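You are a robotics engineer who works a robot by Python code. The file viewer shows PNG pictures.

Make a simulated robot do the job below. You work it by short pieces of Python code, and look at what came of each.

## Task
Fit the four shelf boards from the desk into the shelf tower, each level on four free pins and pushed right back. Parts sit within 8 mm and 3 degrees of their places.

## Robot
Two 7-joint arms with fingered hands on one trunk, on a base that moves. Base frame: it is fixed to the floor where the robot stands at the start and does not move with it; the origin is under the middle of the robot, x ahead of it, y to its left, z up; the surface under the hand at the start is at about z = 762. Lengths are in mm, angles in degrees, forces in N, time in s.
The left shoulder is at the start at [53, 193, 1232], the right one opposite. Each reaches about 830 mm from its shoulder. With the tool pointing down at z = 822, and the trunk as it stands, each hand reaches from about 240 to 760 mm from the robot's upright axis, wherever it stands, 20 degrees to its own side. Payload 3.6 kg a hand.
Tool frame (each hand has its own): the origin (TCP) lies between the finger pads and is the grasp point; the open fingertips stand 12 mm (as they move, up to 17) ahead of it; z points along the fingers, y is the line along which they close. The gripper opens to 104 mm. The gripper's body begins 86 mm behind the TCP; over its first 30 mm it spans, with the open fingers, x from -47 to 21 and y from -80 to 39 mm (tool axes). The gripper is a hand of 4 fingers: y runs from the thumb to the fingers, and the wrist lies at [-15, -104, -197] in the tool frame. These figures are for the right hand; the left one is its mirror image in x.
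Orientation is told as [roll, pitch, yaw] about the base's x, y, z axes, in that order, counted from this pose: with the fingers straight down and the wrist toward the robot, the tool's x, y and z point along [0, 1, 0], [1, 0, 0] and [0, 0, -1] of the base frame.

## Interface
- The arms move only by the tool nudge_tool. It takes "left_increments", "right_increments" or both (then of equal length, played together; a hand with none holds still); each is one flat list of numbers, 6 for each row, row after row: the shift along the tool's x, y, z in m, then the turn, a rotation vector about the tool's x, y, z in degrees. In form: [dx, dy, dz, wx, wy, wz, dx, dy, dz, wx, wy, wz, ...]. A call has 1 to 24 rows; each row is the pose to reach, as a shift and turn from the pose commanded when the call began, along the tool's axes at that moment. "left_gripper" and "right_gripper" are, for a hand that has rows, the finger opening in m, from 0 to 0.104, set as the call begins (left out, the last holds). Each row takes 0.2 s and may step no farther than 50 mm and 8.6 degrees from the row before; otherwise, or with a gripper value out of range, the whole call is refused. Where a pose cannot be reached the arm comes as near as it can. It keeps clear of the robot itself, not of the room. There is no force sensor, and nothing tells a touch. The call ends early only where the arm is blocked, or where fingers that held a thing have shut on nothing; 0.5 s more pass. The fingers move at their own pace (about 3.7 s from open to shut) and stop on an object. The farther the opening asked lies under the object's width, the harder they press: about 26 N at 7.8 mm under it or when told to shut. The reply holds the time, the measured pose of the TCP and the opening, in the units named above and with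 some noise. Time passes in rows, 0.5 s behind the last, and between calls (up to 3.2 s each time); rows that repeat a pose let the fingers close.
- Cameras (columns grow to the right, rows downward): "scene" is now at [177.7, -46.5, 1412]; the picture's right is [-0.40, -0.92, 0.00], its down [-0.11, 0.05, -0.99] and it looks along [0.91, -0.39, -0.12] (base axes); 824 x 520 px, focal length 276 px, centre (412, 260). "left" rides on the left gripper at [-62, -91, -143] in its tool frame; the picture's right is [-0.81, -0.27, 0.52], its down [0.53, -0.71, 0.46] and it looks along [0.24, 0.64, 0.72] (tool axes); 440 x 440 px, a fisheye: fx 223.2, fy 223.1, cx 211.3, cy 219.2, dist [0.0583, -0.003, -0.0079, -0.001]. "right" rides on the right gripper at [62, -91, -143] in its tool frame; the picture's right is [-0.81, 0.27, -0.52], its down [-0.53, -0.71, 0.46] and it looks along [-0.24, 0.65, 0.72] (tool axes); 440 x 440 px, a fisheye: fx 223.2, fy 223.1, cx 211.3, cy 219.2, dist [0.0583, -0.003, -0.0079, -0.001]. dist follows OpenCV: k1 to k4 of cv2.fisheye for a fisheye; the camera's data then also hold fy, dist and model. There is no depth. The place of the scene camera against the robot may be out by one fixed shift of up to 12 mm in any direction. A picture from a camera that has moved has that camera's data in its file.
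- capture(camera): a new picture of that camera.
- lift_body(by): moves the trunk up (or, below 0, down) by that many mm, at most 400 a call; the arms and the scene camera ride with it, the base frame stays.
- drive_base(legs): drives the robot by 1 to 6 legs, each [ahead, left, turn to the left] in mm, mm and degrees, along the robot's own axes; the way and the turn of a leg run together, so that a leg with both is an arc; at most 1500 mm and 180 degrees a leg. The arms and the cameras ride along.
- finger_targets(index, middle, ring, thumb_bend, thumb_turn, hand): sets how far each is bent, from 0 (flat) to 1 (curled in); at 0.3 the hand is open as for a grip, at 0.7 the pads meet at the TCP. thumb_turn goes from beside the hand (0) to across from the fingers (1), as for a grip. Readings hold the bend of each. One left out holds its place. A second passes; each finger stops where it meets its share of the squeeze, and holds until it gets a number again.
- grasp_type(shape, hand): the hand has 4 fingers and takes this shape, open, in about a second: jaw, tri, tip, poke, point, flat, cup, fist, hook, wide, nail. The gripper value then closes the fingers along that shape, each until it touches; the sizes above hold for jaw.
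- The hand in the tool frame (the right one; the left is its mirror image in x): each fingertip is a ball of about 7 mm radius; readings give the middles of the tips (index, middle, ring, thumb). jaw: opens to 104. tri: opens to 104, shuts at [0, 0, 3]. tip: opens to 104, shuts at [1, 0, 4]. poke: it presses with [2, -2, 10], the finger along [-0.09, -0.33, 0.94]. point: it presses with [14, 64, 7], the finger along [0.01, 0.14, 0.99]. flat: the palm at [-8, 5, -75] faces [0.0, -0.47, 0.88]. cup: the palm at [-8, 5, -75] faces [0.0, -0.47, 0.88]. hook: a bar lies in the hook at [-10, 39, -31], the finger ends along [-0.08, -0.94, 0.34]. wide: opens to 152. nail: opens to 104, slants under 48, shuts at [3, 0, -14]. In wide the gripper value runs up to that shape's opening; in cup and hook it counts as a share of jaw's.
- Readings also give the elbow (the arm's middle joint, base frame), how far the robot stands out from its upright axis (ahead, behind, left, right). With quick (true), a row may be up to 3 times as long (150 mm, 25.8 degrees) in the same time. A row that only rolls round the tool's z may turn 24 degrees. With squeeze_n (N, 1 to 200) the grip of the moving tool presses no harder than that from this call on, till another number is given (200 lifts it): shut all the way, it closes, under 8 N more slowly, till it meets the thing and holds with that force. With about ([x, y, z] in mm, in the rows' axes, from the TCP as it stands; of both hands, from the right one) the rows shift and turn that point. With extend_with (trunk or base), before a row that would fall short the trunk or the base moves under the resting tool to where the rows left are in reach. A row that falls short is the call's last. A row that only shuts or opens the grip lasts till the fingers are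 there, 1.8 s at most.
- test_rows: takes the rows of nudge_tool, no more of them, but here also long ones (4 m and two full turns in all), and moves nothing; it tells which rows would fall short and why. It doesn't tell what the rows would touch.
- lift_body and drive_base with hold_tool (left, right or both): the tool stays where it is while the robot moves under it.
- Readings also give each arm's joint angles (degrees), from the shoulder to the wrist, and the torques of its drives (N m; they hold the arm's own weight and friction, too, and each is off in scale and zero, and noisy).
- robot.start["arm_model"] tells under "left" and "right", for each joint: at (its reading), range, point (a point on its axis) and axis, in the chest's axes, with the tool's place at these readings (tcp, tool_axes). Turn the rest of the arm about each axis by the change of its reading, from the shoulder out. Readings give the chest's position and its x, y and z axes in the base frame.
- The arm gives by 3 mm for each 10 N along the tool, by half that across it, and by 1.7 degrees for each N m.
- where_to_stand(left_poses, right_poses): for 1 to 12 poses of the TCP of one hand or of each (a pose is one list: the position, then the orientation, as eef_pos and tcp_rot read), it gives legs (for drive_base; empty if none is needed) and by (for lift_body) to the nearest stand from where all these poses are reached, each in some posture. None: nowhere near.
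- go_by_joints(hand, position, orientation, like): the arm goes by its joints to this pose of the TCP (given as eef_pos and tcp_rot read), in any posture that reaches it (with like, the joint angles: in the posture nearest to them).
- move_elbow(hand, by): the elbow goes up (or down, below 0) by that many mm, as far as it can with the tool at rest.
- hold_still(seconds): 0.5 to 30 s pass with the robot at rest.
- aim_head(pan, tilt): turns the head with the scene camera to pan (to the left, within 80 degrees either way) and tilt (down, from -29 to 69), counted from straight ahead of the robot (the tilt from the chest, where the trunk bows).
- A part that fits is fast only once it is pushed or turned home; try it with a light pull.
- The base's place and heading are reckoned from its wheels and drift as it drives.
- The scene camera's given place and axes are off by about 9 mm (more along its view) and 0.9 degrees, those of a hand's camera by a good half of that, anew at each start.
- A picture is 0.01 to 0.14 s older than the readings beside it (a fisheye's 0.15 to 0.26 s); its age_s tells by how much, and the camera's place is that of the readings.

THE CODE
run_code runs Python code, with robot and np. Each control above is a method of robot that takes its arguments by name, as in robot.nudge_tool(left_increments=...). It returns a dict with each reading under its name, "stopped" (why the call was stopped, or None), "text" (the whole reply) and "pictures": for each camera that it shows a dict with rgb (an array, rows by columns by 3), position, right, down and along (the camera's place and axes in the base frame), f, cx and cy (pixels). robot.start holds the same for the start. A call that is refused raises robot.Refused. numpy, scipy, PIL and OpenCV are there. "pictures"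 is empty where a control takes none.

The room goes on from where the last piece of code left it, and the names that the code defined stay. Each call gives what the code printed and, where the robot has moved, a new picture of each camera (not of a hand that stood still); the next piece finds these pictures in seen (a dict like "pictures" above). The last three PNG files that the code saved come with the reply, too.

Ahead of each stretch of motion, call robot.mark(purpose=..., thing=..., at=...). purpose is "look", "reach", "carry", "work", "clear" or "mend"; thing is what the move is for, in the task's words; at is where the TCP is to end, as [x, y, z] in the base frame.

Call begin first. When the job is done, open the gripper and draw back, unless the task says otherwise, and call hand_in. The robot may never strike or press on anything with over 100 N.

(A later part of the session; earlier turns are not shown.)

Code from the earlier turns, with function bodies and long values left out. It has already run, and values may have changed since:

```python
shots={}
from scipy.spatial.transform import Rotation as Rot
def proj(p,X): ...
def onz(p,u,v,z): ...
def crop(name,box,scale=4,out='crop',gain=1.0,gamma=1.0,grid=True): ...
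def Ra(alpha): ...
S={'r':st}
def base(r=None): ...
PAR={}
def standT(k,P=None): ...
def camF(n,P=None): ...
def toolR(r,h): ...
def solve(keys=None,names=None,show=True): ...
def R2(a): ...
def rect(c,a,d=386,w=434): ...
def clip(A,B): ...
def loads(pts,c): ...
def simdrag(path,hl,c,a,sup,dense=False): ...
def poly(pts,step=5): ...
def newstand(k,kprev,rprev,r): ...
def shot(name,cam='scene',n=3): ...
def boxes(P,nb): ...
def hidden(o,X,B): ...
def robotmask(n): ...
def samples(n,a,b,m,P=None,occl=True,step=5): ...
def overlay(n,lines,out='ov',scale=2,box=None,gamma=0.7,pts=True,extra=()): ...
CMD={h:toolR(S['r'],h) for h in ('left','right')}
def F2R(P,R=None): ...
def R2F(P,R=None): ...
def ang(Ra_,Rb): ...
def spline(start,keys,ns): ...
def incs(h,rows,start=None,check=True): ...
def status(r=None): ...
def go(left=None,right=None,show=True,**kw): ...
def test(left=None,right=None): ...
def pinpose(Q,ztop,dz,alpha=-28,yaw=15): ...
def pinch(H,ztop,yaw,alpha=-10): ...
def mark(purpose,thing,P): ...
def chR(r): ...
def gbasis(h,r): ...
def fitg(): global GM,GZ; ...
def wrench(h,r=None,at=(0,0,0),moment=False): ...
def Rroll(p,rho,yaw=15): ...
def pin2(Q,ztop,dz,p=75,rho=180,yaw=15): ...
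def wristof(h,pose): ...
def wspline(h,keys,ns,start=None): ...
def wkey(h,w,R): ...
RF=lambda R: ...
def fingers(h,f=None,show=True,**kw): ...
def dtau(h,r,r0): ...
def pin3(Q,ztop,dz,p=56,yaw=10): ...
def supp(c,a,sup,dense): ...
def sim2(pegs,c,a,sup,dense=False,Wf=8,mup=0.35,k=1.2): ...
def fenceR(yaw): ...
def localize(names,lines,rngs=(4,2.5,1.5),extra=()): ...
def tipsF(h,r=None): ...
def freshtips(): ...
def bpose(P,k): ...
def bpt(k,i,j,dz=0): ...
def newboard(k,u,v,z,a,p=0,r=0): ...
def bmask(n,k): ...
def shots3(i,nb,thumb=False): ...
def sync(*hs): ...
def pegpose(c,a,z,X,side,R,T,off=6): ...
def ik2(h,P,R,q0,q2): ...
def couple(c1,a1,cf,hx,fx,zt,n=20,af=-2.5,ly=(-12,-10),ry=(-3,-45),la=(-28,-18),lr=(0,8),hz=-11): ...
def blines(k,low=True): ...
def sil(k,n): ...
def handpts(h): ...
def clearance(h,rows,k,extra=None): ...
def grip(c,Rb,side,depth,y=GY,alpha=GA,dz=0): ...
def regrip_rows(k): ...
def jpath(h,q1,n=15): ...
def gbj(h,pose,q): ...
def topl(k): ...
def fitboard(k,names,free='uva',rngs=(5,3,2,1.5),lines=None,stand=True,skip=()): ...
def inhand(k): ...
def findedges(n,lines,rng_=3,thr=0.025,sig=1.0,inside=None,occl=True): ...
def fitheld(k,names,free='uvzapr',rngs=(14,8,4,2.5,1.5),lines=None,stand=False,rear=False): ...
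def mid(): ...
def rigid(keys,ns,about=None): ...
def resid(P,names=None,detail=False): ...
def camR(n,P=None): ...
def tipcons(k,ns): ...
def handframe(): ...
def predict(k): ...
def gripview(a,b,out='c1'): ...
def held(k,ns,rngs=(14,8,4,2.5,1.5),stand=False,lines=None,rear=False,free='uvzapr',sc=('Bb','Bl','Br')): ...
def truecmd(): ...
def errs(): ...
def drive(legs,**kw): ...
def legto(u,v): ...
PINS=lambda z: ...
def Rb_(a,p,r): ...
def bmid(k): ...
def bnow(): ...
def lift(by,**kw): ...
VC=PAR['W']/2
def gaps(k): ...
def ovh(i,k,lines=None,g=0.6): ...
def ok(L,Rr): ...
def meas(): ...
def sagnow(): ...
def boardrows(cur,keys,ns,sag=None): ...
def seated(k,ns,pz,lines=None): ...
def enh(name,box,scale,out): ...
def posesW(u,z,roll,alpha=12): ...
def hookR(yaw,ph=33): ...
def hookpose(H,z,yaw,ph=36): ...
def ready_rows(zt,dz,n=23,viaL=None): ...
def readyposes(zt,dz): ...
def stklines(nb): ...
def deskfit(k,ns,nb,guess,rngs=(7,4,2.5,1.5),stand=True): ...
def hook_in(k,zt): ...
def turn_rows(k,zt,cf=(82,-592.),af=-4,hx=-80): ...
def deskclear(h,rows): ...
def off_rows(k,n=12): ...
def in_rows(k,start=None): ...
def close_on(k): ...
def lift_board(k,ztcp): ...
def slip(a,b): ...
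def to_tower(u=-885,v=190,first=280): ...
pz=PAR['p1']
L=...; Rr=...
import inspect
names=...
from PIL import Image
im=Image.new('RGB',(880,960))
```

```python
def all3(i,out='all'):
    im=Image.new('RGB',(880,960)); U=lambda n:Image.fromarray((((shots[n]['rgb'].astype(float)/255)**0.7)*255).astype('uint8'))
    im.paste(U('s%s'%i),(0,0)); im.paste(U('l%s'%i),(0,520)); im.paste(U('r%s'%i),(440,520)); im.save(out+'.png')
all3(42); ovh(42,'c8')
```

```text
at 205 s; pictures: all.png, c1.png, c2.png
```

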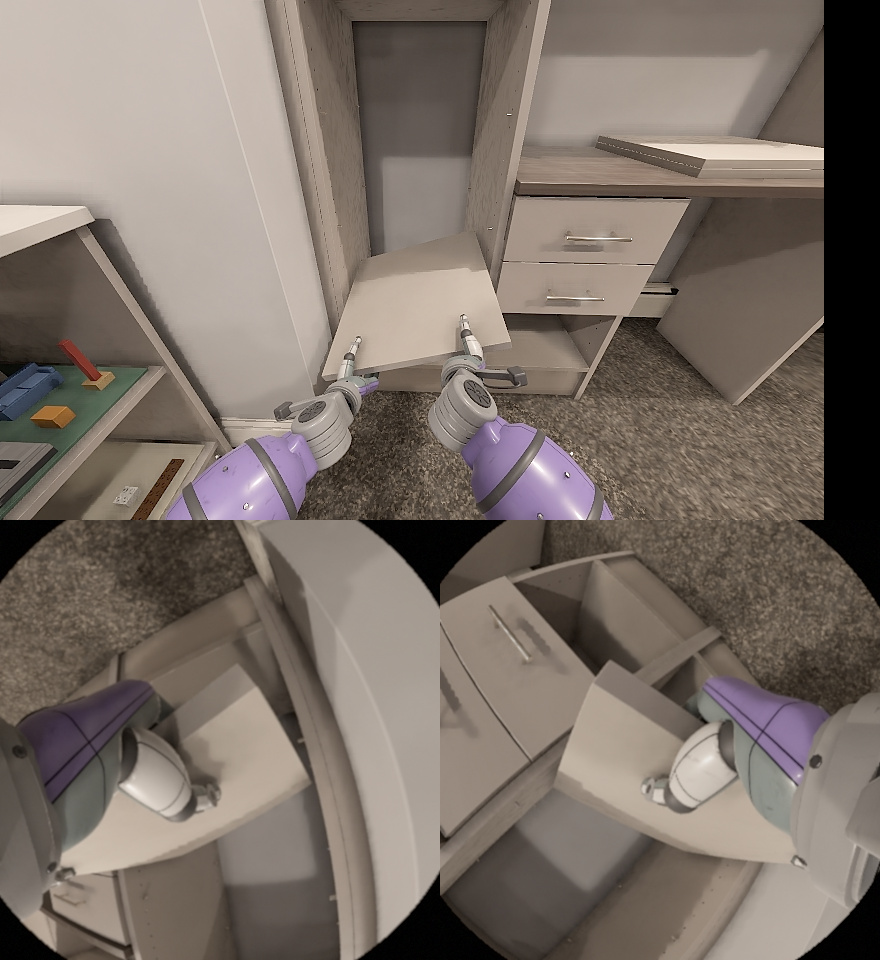

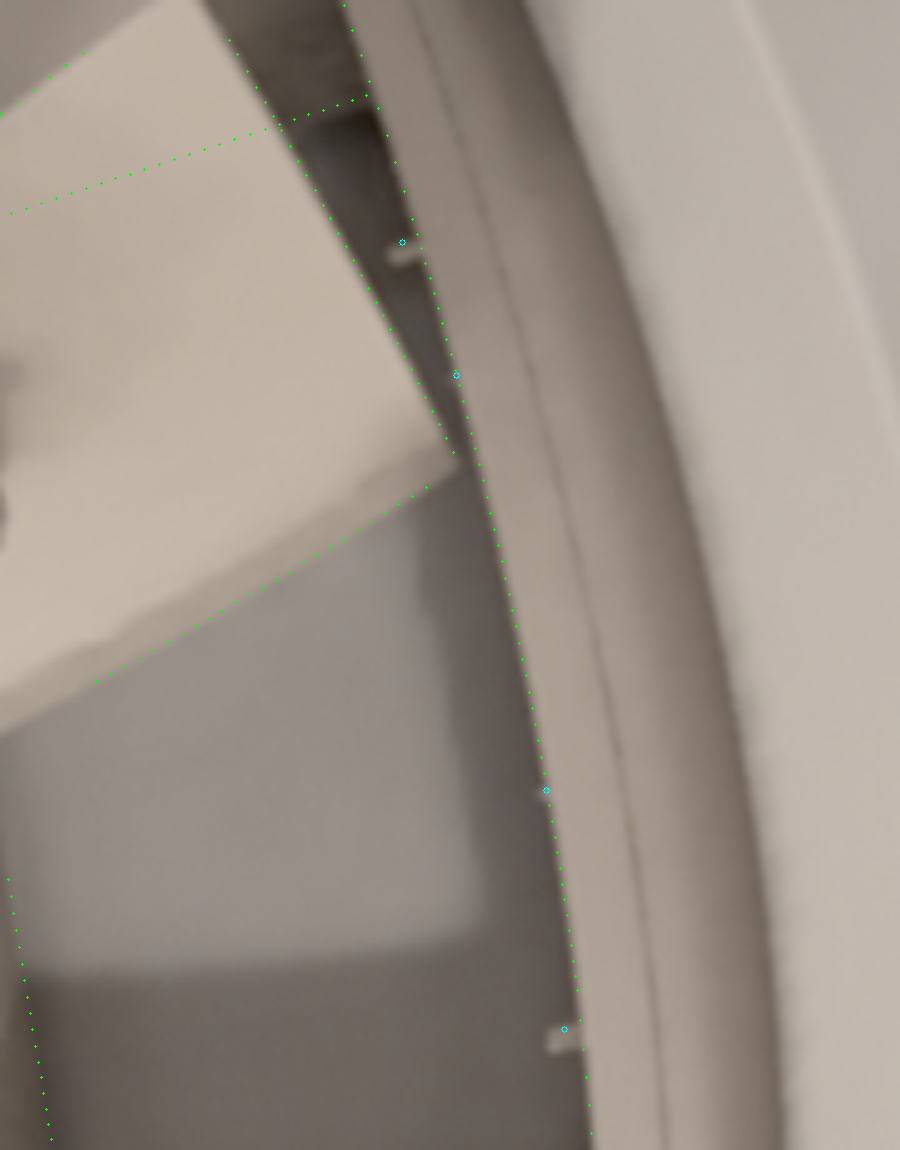

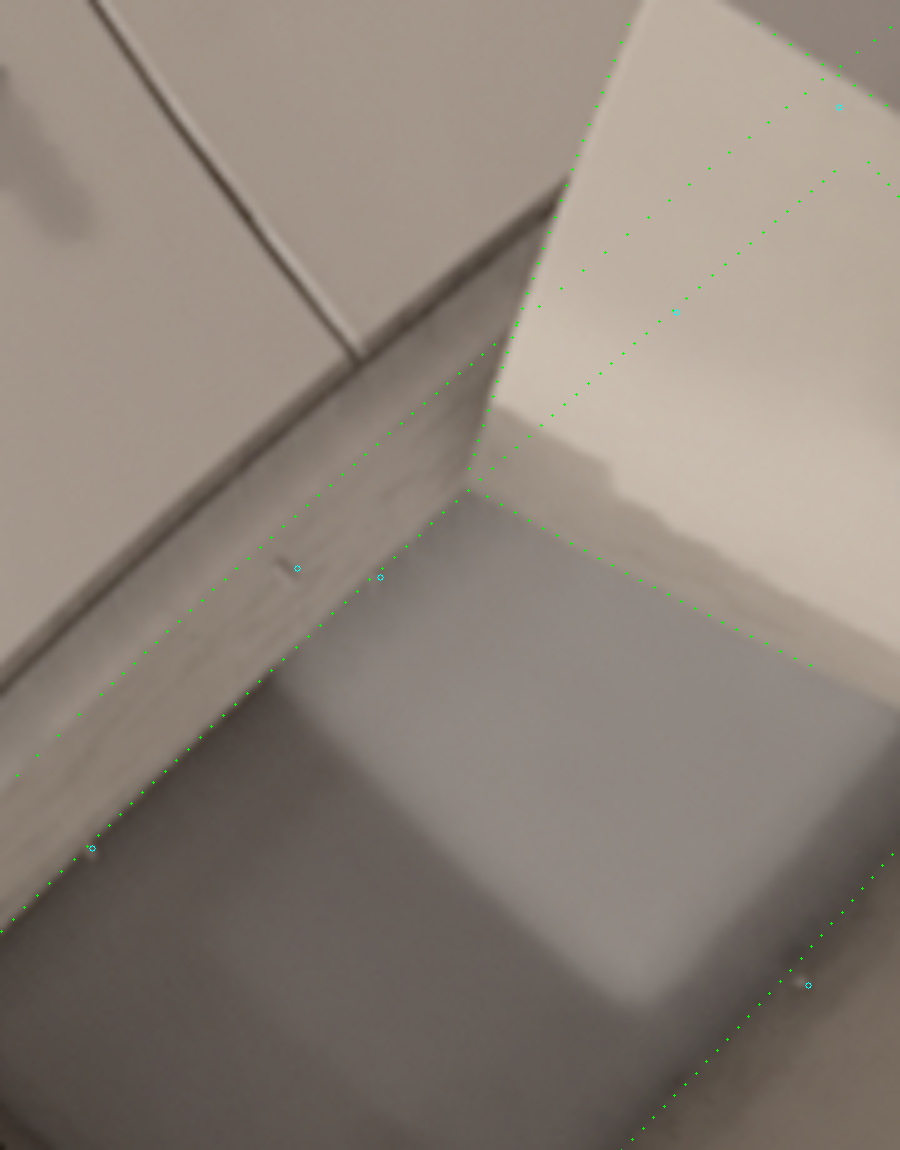

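```python
PAR['p1']=370.3; PAR['p2']=625.5; PAR['p3']=878.3; pz=PAR['p1']
cam=camF('s42'); print({k:(np.round(v,3) if k!='rgb' else None) for k,v in cam.items() if k!='rgb'} if isinstance(cam,dict) else cam)
print([k for k in S['r'].keys()])
for h in ('left','right'):
    for k in S['r']:
        if 'elbow' in k and h in k:
            o,B=base(); e=(np.array(S['r'][k])-o)@B; print(k,e,R2F(e))
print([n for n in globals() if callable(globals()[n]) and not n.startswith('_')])
```

```text
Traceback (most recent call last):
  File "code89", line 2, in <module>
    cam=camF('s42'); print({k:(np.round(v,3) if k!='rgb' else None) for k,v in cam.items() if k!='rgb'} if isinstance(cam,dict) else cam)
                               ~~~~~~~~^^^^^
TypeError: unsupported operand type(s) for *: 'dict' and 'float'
at 205 s; pictures: none, as the robot has not moved
```

```python
print(cam.keys())
print([k for k in S['r'].keys()])
def elbows():
    for k in S['r']:
        if 'elbow' in k:
            o,B=base(); e=(np.array(S['r'][k])-o)@B; print(k,e,'F',R2F(e))
elbows()
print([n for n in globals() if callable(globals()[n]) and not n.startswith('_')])
```

```text
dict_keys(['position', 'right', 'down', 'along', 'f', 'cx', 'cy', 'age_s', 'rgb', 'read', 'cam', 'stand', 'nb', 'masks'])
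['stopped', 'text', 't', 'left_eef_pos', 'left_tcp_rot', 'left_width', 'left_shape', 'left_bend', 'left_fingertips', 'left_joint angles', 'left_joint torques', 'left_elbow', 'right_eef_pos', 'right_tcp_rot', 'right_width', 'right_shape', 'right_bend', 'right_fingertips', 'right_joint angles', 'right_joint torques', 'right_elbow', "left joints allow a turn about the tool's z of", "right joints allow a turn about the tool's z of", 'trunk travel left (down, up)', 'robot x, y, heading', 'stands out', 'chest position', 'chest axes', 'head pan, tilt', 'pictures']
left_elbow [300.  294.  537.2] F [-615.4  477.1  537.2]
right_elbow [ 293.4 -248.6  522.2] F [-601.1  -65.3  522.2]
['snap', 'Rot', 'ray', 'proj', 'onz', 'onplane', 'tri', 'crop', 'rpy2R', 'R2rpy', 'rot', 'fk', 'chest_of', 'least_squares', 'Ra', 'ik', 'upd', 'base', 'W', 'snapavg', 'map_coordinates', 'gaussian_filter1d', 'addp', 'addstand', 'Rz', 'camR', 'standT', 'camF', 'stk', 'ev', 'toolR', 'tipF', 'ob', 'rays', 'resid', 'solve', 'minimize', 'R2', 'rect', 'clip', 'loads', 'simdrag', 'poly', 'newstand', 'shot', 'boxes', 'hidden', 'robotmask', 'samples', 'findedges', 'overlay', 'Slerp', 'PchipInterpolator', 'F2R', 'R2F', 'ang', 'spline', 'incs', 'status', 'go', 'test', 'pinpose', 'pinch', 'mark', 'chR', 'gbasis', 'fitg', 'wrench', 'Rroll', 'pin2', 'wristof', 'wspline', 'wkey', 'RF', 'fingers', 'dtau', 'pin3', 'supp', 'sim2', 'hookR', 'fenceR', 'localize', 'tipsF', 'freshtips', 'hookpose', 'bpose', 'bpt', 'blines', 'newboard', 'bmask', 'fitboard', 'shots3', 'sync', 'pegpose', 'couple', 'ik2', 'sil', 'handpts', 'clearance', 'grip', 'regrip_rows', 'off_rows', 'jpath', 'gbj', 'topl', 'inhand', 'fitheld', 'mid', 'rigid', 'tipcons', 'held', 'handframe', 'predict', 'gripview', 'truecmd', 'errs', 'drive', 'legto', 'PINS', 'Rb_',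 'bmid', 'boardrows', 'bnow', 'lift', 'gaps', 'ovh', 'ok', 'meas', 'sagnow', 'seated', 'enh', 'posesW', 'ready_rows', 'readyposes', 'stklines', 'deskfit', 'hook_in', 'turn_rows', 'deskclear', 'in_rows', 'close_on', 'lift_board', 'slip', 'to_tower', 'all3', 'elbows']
at 205 s; pictures: none, as the robot has not moved
```

```python
print(cam['position'])
for uv in [(232,436),(245,452)]:
    try: print(uv,onz(cam,uv,0))
    except Exception as e: print(onz(cam,*uv,0))
crop(shots['s42'],(0,180,330,520),3,'c1')
```

```text
[-590.2  183.3  913.5]
[-157.   748.6    0. ]
[-199.4  684.1    0. ]
at 205 s; pictures: c1.png
```

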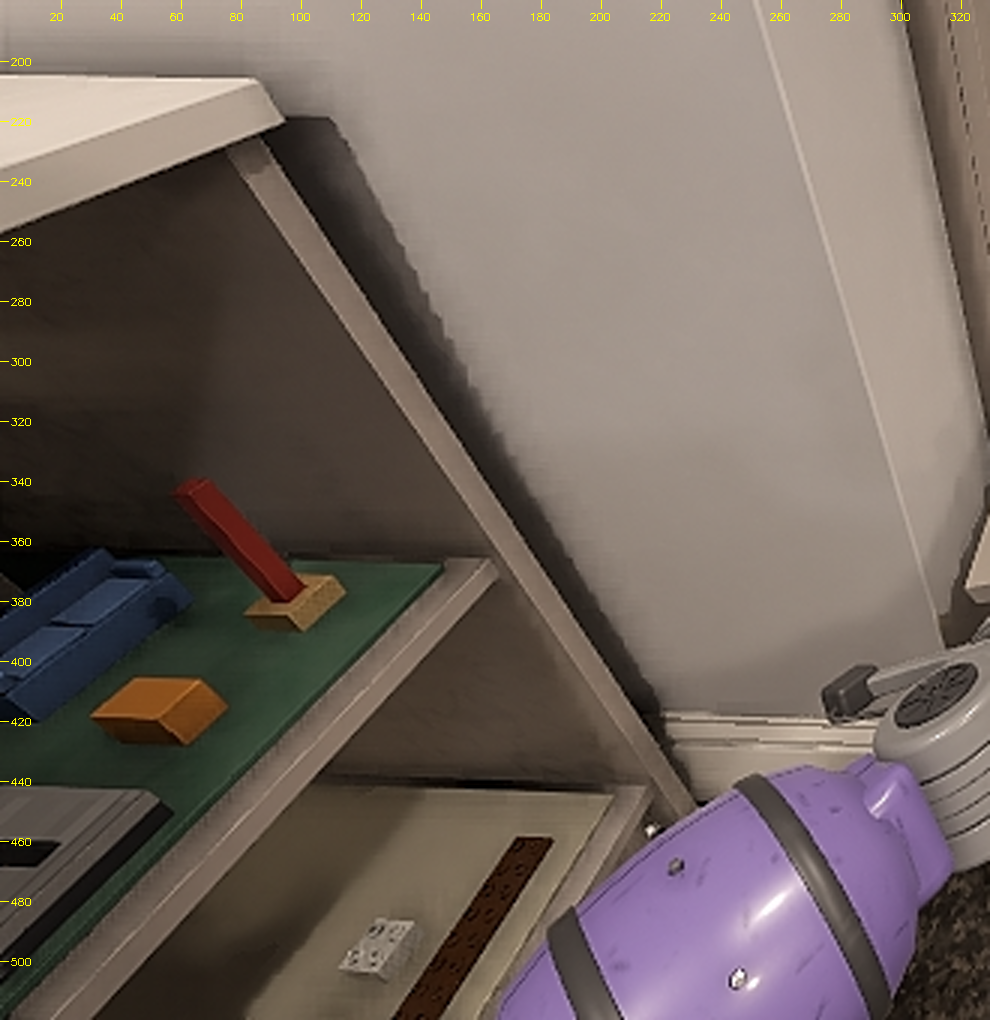

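```python
SAG=sagnow()
mark('carry','shelf board',F2R([70,VC,pz+12]))
r=drive([[200,14,-2]],hold_tool='both'); status(); elbows()
ns=shots3(43,2); predict('c9'); held('c9',ns,stand=True,rear=True,rngs=(5,3,2,1.5)); gaps('c9'); ovh(43,'c9')
```

```text
stand S7 [-705.1, 189.8, 0.0]
t 209.8 stopped: None base [-219.0, 243.3, -11.1] chest [-77.1, 216.4, 815.0]
  l F [-165.   310.   436.2] err [ 0.5 -0.6 -1.1] [0.  0.1 0. ] w 20.8 [0.59, 0.6, 0.61, 0.64, 1.0] 
      q [36.7, 32.0, -42.0, 118.7, -44.7, -43.0, -93.7] tau [10.13, 1.69, 7.53, 11.38, -3.25, 0.76, 0.18] 
      tips [[-5.6, 21.5, 5.1], [10.5, 20.2, 3.8], [27.3, 20.2, 0.4], [0.0, -10.0, 0.8]]
  r F [-167.9   85.6  512.4] err [ 2.1  1.  -1.2] [-0.   0.1 -0. ] w 23.3 [0.6, 0.6, 0.61, 0.63, 1.0] 
      q [42.0, 23.2, -47.8, 128.0, -49.0, -73.0, -135.7] tau [8.69, -0.35, 3.21, 13.87, -3.71, 1.69, 0.38] 
      tips [[5.7, 19.0, 4.2], [-10.4, 20.1, 3.0], [-28.6, 20.3, -1.6], [-1.0, -10.3, 0.3]]
left_elbow [127.6 338.7 527.3] F [-577.6  528.5  527.3]
right_elbow [ 148.5 -298.2  502.2] F [-556.6 -108.4  502.2]
{'uS7': -707.34, 'vS7': 190.14, 'aS7': 0.03, 'c9u': -22.1, 'c9v': 198.36, 'c9z': 483.38, 'c9a': -0.37, 'c9p': -2.35, 'c9r': -18.97} nuis [ 1.3  0.4 -2.1  0.  -0.   0.1  1.7 -0.6 -1.6  0.   0.3  0. ]
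  left TCP in board [ 72.3 119.6  -4.7] alpha 11.8
  right TCP in board [  74.4 -118.5   -5.4] alpha 11.6
 rear: u 200.9/193.4  gap left 9.7 right 7.6  underside z 410.9/536.6
 front: u -236.1/-243.6  gap left 6.9 right 10.4  underside z 393.0/518.7
at 210 s; pictures: scene, right, left, c1.png, c2.png
```

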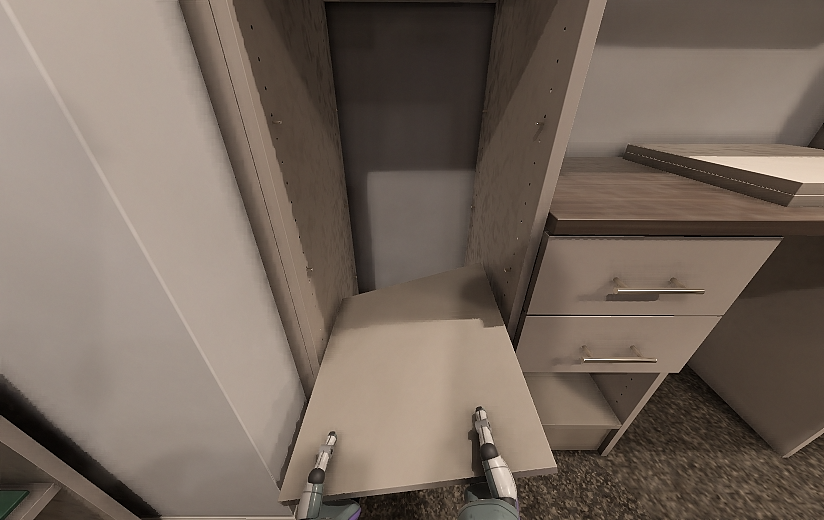

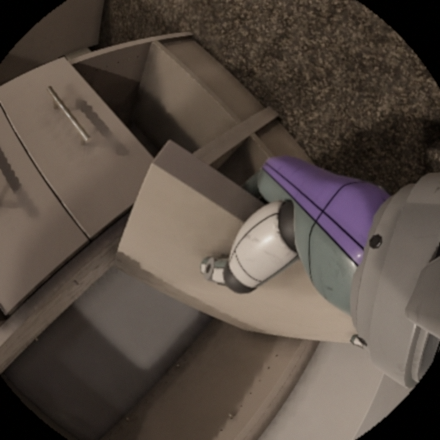

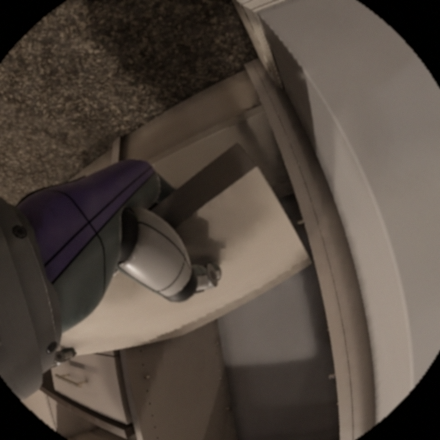

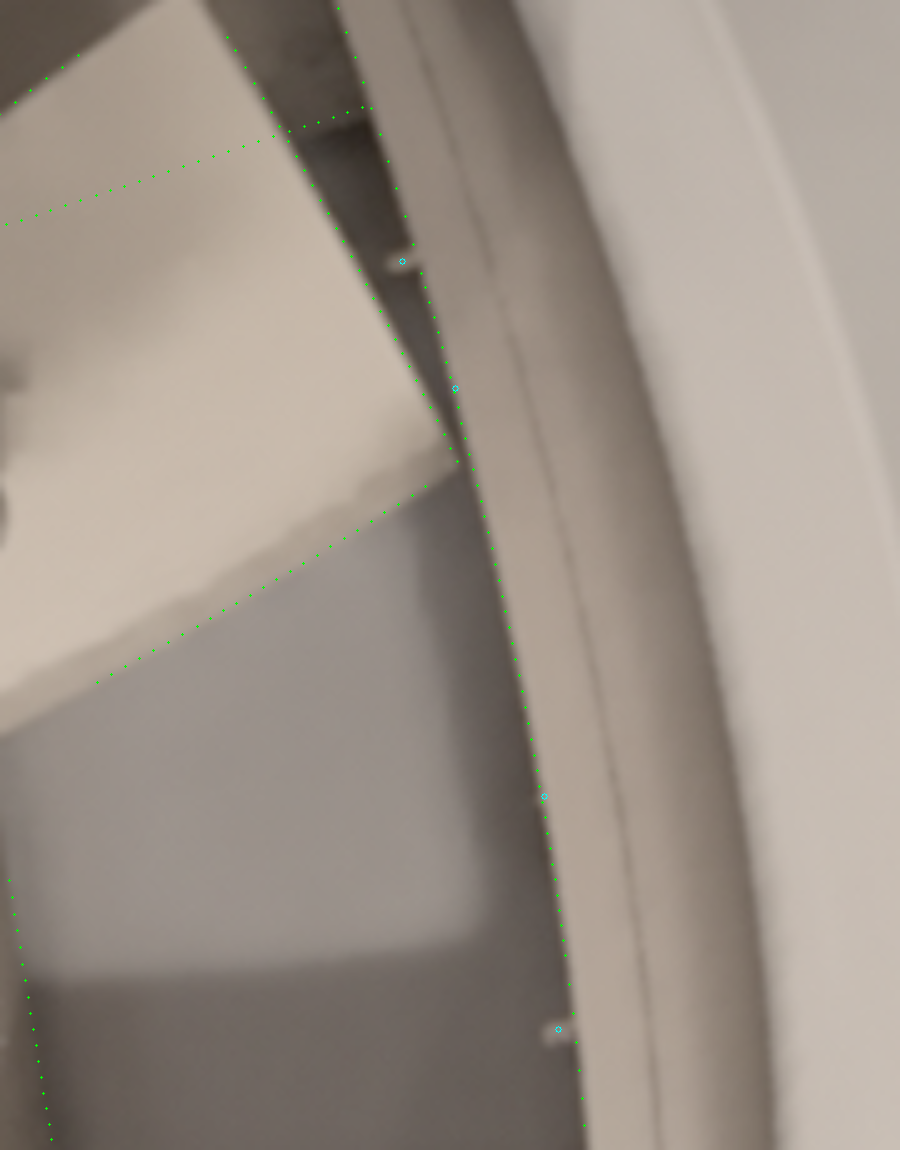

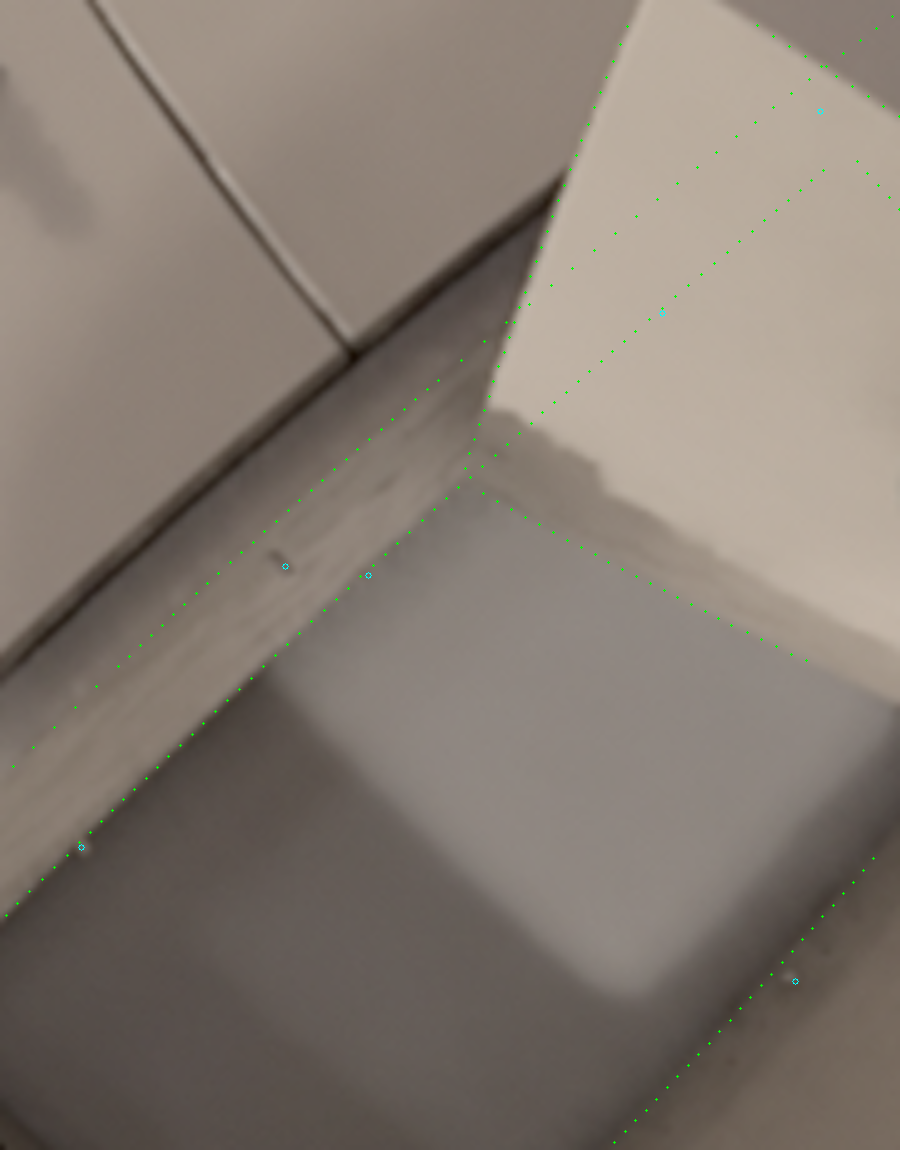

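```python
SG={h:(np.array([0,0,3.5]),SAG[h][1]) for h in SAG}
cur=bmid('c9'); print(cur[0])
L,Rr=boardrows(cur,[(cur[0][0]+13,VC,pz+106,0,-2.5,-19),(100,VC,pz+98,0,-2,-18),(196,VC,pz+81,0,-1,-15.5)],[1,4,4],sag=SG)
if ok(L,Rr):
    go(L,Rr); elbows()
    ns=shots3(44,2); predict('c10'); held('c10',ns,stand=True,rear=True,rngs=(5,3,2,1.5)); gaps('c10'); ovh(44,'c10')
```

```text
[-21.7 195.2 474.1]
t 212.0 stopped: None base [-218.9, 243.3, -11.1] chest [-76.7, 216.4, 814.9]
  l F [ 47.4 307.9 423.3] err [-1.  -3.3 -5.2] [-0.1  1.6 -1.1] w 21.2 [0.59, 0.6, 0.61, 0.62, 1.0] 
      q [72.4, 20.8, -46.6, 78.9, -24.4, -32.0, -100.8] tau [21.39, 1.77, 8.52, 10.44, -2.44, 1.1, -0.03] 
      tips [[-8.7, 19.6, 4.8], [9.2, 20.1, 3.8], [26.3, 20.0, -0.9], [-1.0, -11.0, 1.2]]
  r F [ 51.1  81.9 487.5] err [ 3.7  0.9 -3.5] [-0.8  2.3 -0.1] w 23.4 [0.6, 0.6, 0.61, 0.63, 1.0] 
      q [72.5, 13.8, -40.7, 86.7, -27.7, -54.1, -135.4] tau [18.96, -0.39, 4.51, 14.36, -2.82, 1.9, 0.35] 
      tips [[5.7, 19.0, 4.2], [-10.4, 20.1, 3.0], [-28.6, 20.3, -1.6], [-1.0, -10.3, 0.3]]
left_elbow [300.7 285.9 540. ] F [-406.8  476.2  540. ]
right_elbow [ 306.2 -249.2  530. ] F [-401.   -58.9  530. ]
{'uS7': -707.64, 'vS7': 189.3, 'aS7': 0.09, 'c10u': 192.11, 'c10v': 200.29, 'c10z': 461.21, 'c10a': 1.04, 'c10p': -0.61, 'c10r': -16.15} nuis [ 1.6  1.  -0.8  0.2  0.   0.4  1.1  0.4  0.8  0.1  0.3  0.3]
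  left TCP in board [ 76.8 117.2  -4.8] alpha 12.0
  right TCP in board [  76.8 -118.8   -4.6] alpha 11.8
 rear: u 408.2/413.9  gap left -0.5 right 13.0  underside z 390.8/498.5
 front: u -29.0/-23.4  gap left 7.5 right 5.0  underside z 386.2/493.8
at 212 s; pictures: scene, right, left, c1.png, c2.png
```

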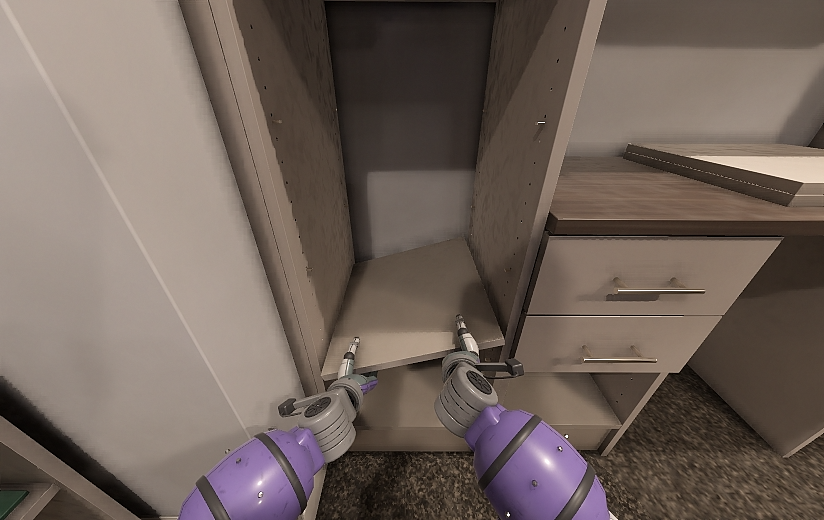

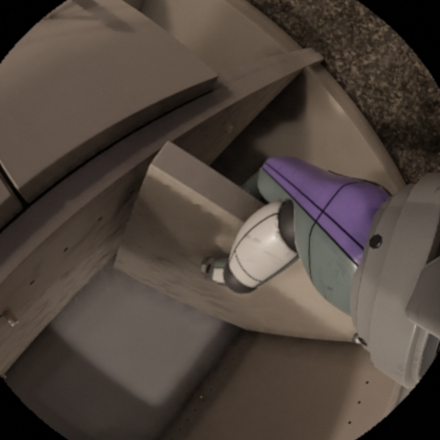

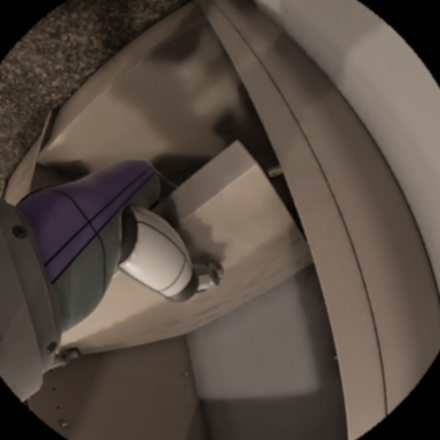

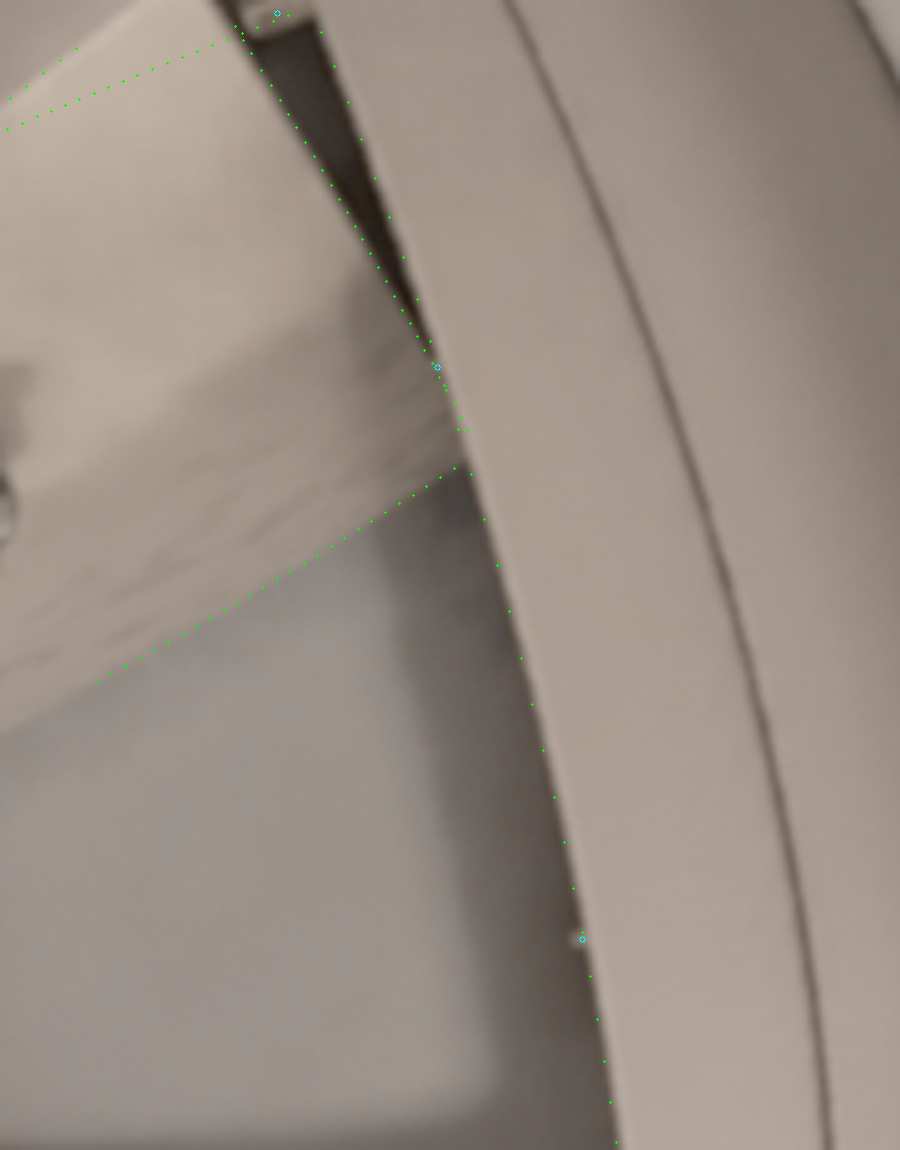

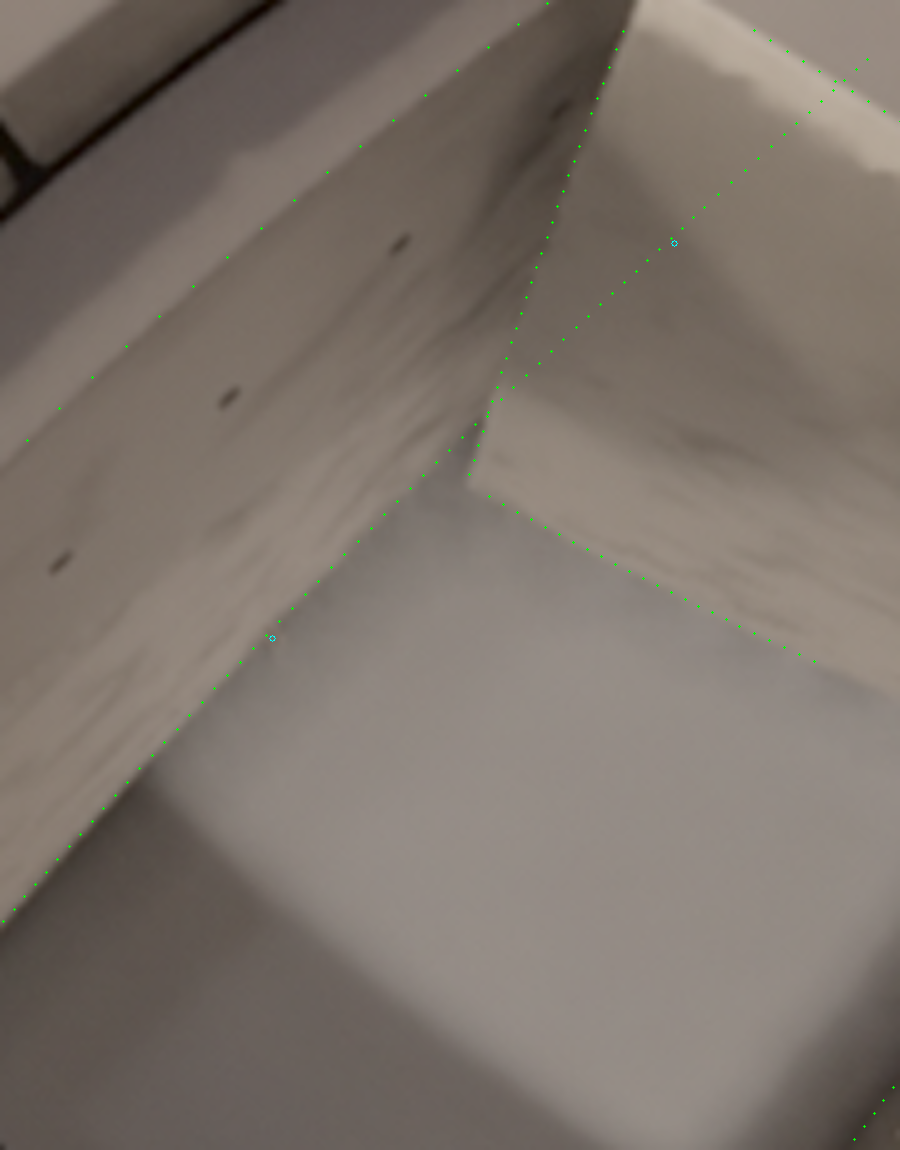

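```python
cur=bmid('c10'); print(cur[0]); zp=pz+12.3
L,Rr=boardrows(cur,[(194,VC+0.3,zp+62,0,-0.7,-14.5),(199,VC+0.3,zp+37,0,-0.7,-8),(203,VC+0.3,zp+7,0,-0.3,0),(206,VC+0.3,zp-8,0,2,0)],[2,4,5,3])
if ok(L,Rr):
    go(L,Rr); print(wrench('left',moment=True),wrench('right',moment=True))
    ns=shots3(45,2); predict('c11'); held('c11',ns,stand=True,rear=True,rngs=(8,5,3,2,1.5)); gaps('c11'); ovh(45,'c11')
```

```text
[192.3 197.6 451.8]
t 215.3 stopped: None base [-219.0, 243.3, -11.1] chest [-77.6, 216.4, 816.3]
  l F [ 62.9 314.1 388.9] err [-1.2  1.2 -2.1] [0.4 0.8 0.4] w 20.2 [0.6, 0.61, 0.62, 0.64, 1.0] 
      q [76.5, 16.5, -50.1, 66.4, -29.4, -34.5, -108.5] tau [20.01, -2.01, 4.97, 9.48, -1.85, 2.04, 0.14] 
      tips [[-4.6, 18.6, 3.4], [12.0, 19.3, 3.0], [27.1, 17.7, -0.4], [-0.5, -10.4, 1.4]]
  r F [ 61.6  77.5 388.7] err [1.9 3.1 1.5] [-0.3  1.6  0.4] w 22.4 [0.62, 0.62, 0.62, 0.63, 1.0] 
      q [71.7, 8.9, -37.4, 65.8, -32.3, -33.4, -115.3] tau [12.13, -0.46, 1.77, 7.67, -0.4, 0.62, 0.37] 
      tips [[6.4, 18.1, 3.8], [-9.3, 19.2, 2.7], [-26.3, 19.0, -1.8], [-0.1, -11.2, 1.1]]
[-4.1  1.9 -5.5  0.5  1.4  0.6] [ 3.6 -0.4 -1.6 -0.3  0.5  0.2]
{'uS7': -707.16, 'vS7': 189.2, 'aS7': 0.08, 'c11u': 208.29, 'c11v': 193.97, 'c11z': 394.41, 'c11a': -0.19, 'c11p': 0.33, 'c11r': 0.01} nuis [ 1.   1.7 -0.   0.1  0.2  0.2  1.4  0.3  0.2  0.   0.2  0.2]
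  left TCP in board [ 74.4 121.1  -6.4] alpha 11.4
  right TCP in board [  74.3 -116.9   -6.3] alpha 10.8
 rear: u 427.5/426.2  gap left 2.9 right -0.2  underside z 373.5/373.4
 front: u -9.9/-11.1  gap left 1.4 right 1.2  underside z 376.0/376.0
at 215 s; pictures: scene, right, left, c1.png, c2.png
```

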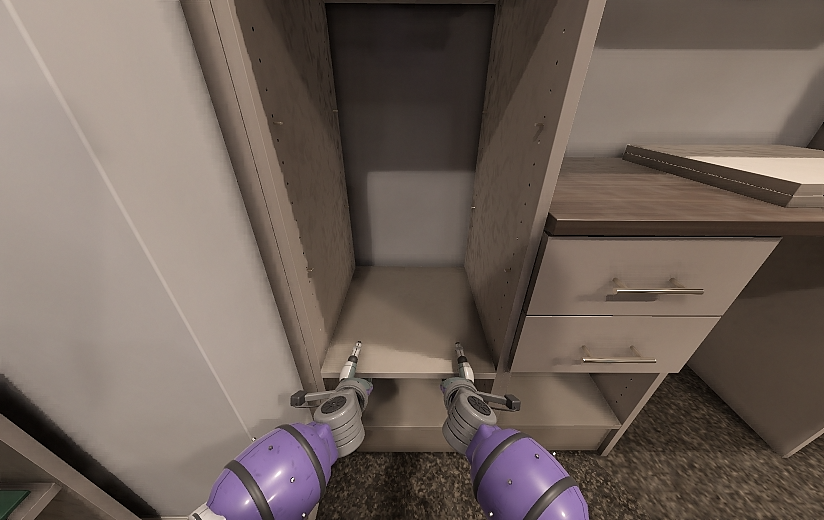

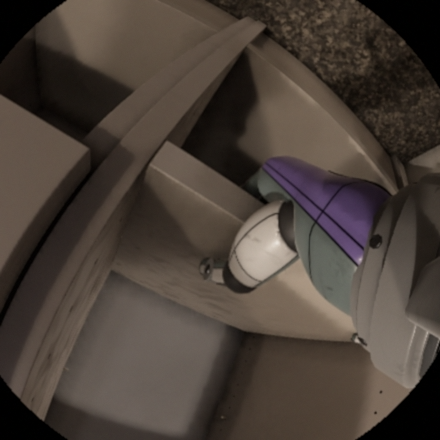

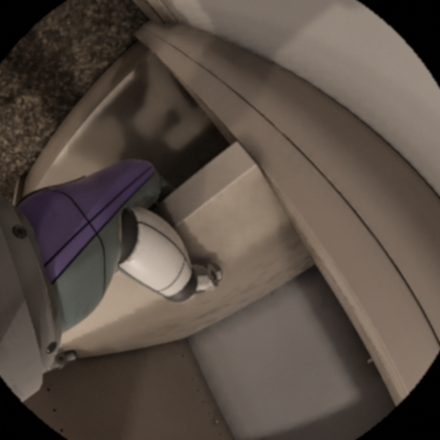

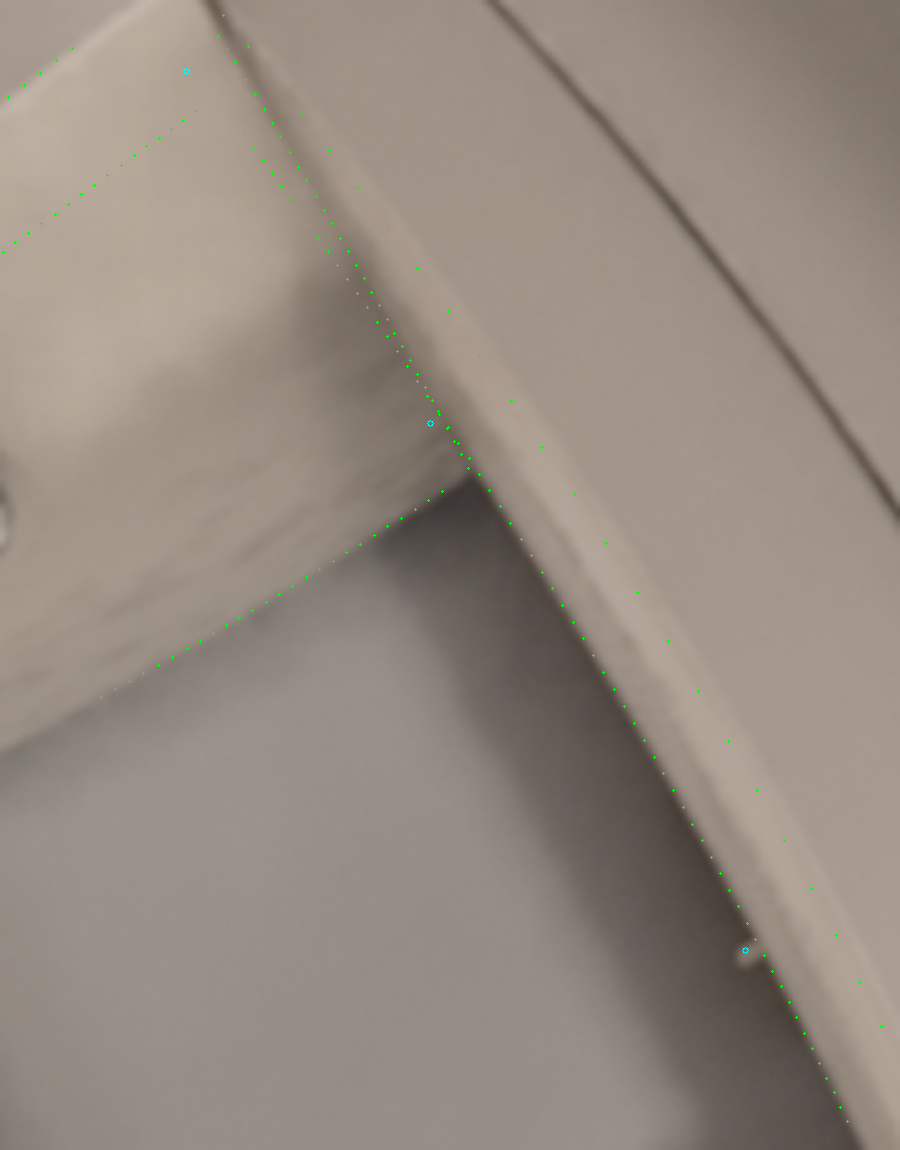

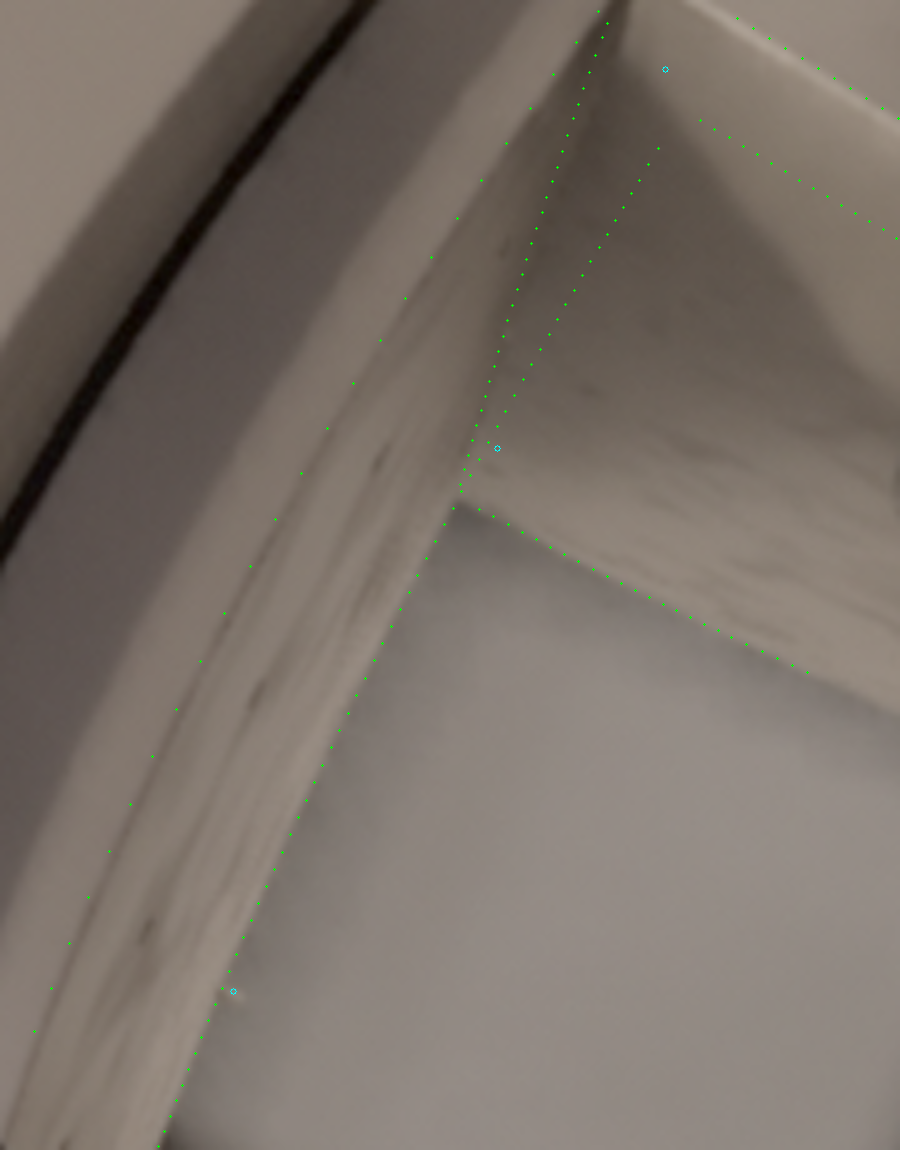

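```python
import linecache
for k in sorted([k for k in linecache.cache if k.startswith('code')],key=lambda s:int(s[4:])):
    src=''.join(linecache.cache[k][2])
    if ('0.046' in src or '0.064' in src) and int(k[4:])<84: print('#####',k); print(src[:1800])
for i in (28,29,30,31):
    n='l%d'%i
    if n in shots:
        rd=shots[n]['read']; o,B=standT(shots[n]['stand'])
        for h in ('left','right'):
            P,R=toolR(rd,h); P=o+B@P; R=B@R; d=R.T@np.array([1,0,0]); print(i,h,P-[0,0,PAR['p4']],'alpha %.1f'%np.degrees(np.arctan2(d[1],d[2])),rd[h+'_width'])
for h in ('left','right'):
    P,R=R2F(*CMD[h]); d=R.T@np.array([1,0,0]); print('cmd',h,P-[0,0,pz],np.degrees(np.arctan2(d[1],d[2])))
```

```text
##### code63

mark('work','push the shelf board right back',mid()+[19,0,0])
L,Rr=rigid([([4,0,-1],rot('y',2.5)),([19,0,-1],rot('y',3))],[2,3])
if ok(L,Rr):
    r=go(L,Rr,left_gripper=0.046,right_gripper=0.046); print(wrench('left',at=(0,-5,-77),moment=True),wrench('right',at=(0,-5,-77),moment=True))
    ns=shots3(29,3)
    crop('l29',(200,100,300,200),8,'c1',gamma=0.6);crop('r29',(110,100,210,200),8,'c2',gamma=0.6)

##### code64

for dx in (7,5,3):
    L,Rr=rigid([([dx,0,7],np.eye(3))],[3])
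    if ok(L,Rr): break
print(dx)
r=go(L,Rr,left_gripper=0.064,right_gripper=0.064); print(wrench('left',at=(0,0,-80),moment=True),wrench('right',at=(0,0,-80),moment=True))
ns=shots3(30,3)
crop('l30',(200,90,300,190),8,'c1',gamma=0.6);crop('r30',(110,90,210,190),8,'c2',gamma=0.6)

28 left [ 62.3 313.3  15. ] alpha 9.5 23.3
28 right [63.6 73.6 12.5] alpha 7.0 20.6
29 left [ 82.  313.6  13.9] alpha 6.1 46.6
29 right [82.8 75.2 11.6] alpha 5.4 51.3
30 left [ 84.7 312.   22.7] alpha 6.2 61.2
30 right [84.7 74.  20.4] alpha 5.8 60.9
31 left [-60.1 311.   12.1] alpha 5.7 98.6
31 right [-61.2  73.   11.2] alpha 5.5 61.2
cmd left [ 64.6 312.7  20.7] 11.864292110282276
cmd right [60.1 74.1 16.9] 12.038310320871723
at 215 s; pictures: none, as the robot has not moved
```

```python
def pushrows(pz,uend,zoff=21.5):
    out=[]
    for h in ('left','right'):
        P,R=R2F(*CMD[h]); u0=P[0]
        keys=[F2R([u0+4,P[1],pz+zoff-3],Ra(7.5)),F2R([uend-12,P[1],pz+zoff-1],Ra(6)),F2R([uend,P[1],pz+zoff],Ra(6))]
        out.append(spline(CMD[h],keys,[2,3,4]))
    return out
L,Rr=pushrows(pz,92.5)
print([np.degrees(Rot.from_matrix(x[-1][1]@CMD[h][1].T).as_rotvec()) for x,h in ((L,'left'),(Rr,'right'))])
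mark('work','push the shelf board right back',(L[-1][0]+Rr[-1][0])/2)
if ok(L,Rr):
    r=go(L,Rr,left_gripper=0.064,right_gripper=0.064); print(wrench('left',at=(0,0,-80),moment=True),wrench('right',at=(0,0,-80),moment=True))
    ns=shots3(46,2)
    crop('l46',(200,90,300,190),8,'c1',gamma=0.6);crop('r46',(110,90,210,190),8,'c2',gamma=0.6)
```

```text
[array([-1.9,  5.8,  2.7]), array([-1.8,  6. ,  1.7])]
t 217.5 stopped: None base [-219.2, 243.4, -11.1] chest [-78.1, 215.1, 814.4]
  l F [ 85.  312.4 387.9] err [-7.5 -0.3 -3.9] [-0.   0.1  0.1] w 64.6 [0.45, 0.45, 0.45, 0.45, 0.99] 
      q [82.0, 14.1, -51.3, 60.9, -18.1, -36.2, -113.3] tau [24.79, 1.25, 7.5, 7.51, -1.77, 1.23, -0.13] 
      tips [[-5.4, 38.4, 4.2], [10.1, 38.8, 4.2], [27.1, 39.9, 0.5], [0.4, -40.5, 2.3]]
  r F [ 85.5  74.7 386.1] err [-7.   0.5 -5.7] [-0.3  0.1  0.1] w 63.6 [0.46, 0.46, 0.45, 0.45, 1.0] 
      q [78.1, 9.5, -40.8, 60.4, -20.6, -34.8, -122.7] tau [22.37, -0.5, 4.34, 11.16, -1.47, 1.75, -0.17] 
      tips [[5.9, 38.9, 5.0], [-11.3, 38.8, 4.5], [-27.3, 40.3, 0.3], [-0.3, -39.8, 3.6]]
[-13.2  -2.9  -8.2   0.3  -0.1   0.4] [ -4.8  -0.1 -12.2  -0.1   0.1  -0.2]
at 218 s; pictures: scene, right, left, c1.png, c2.png
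```

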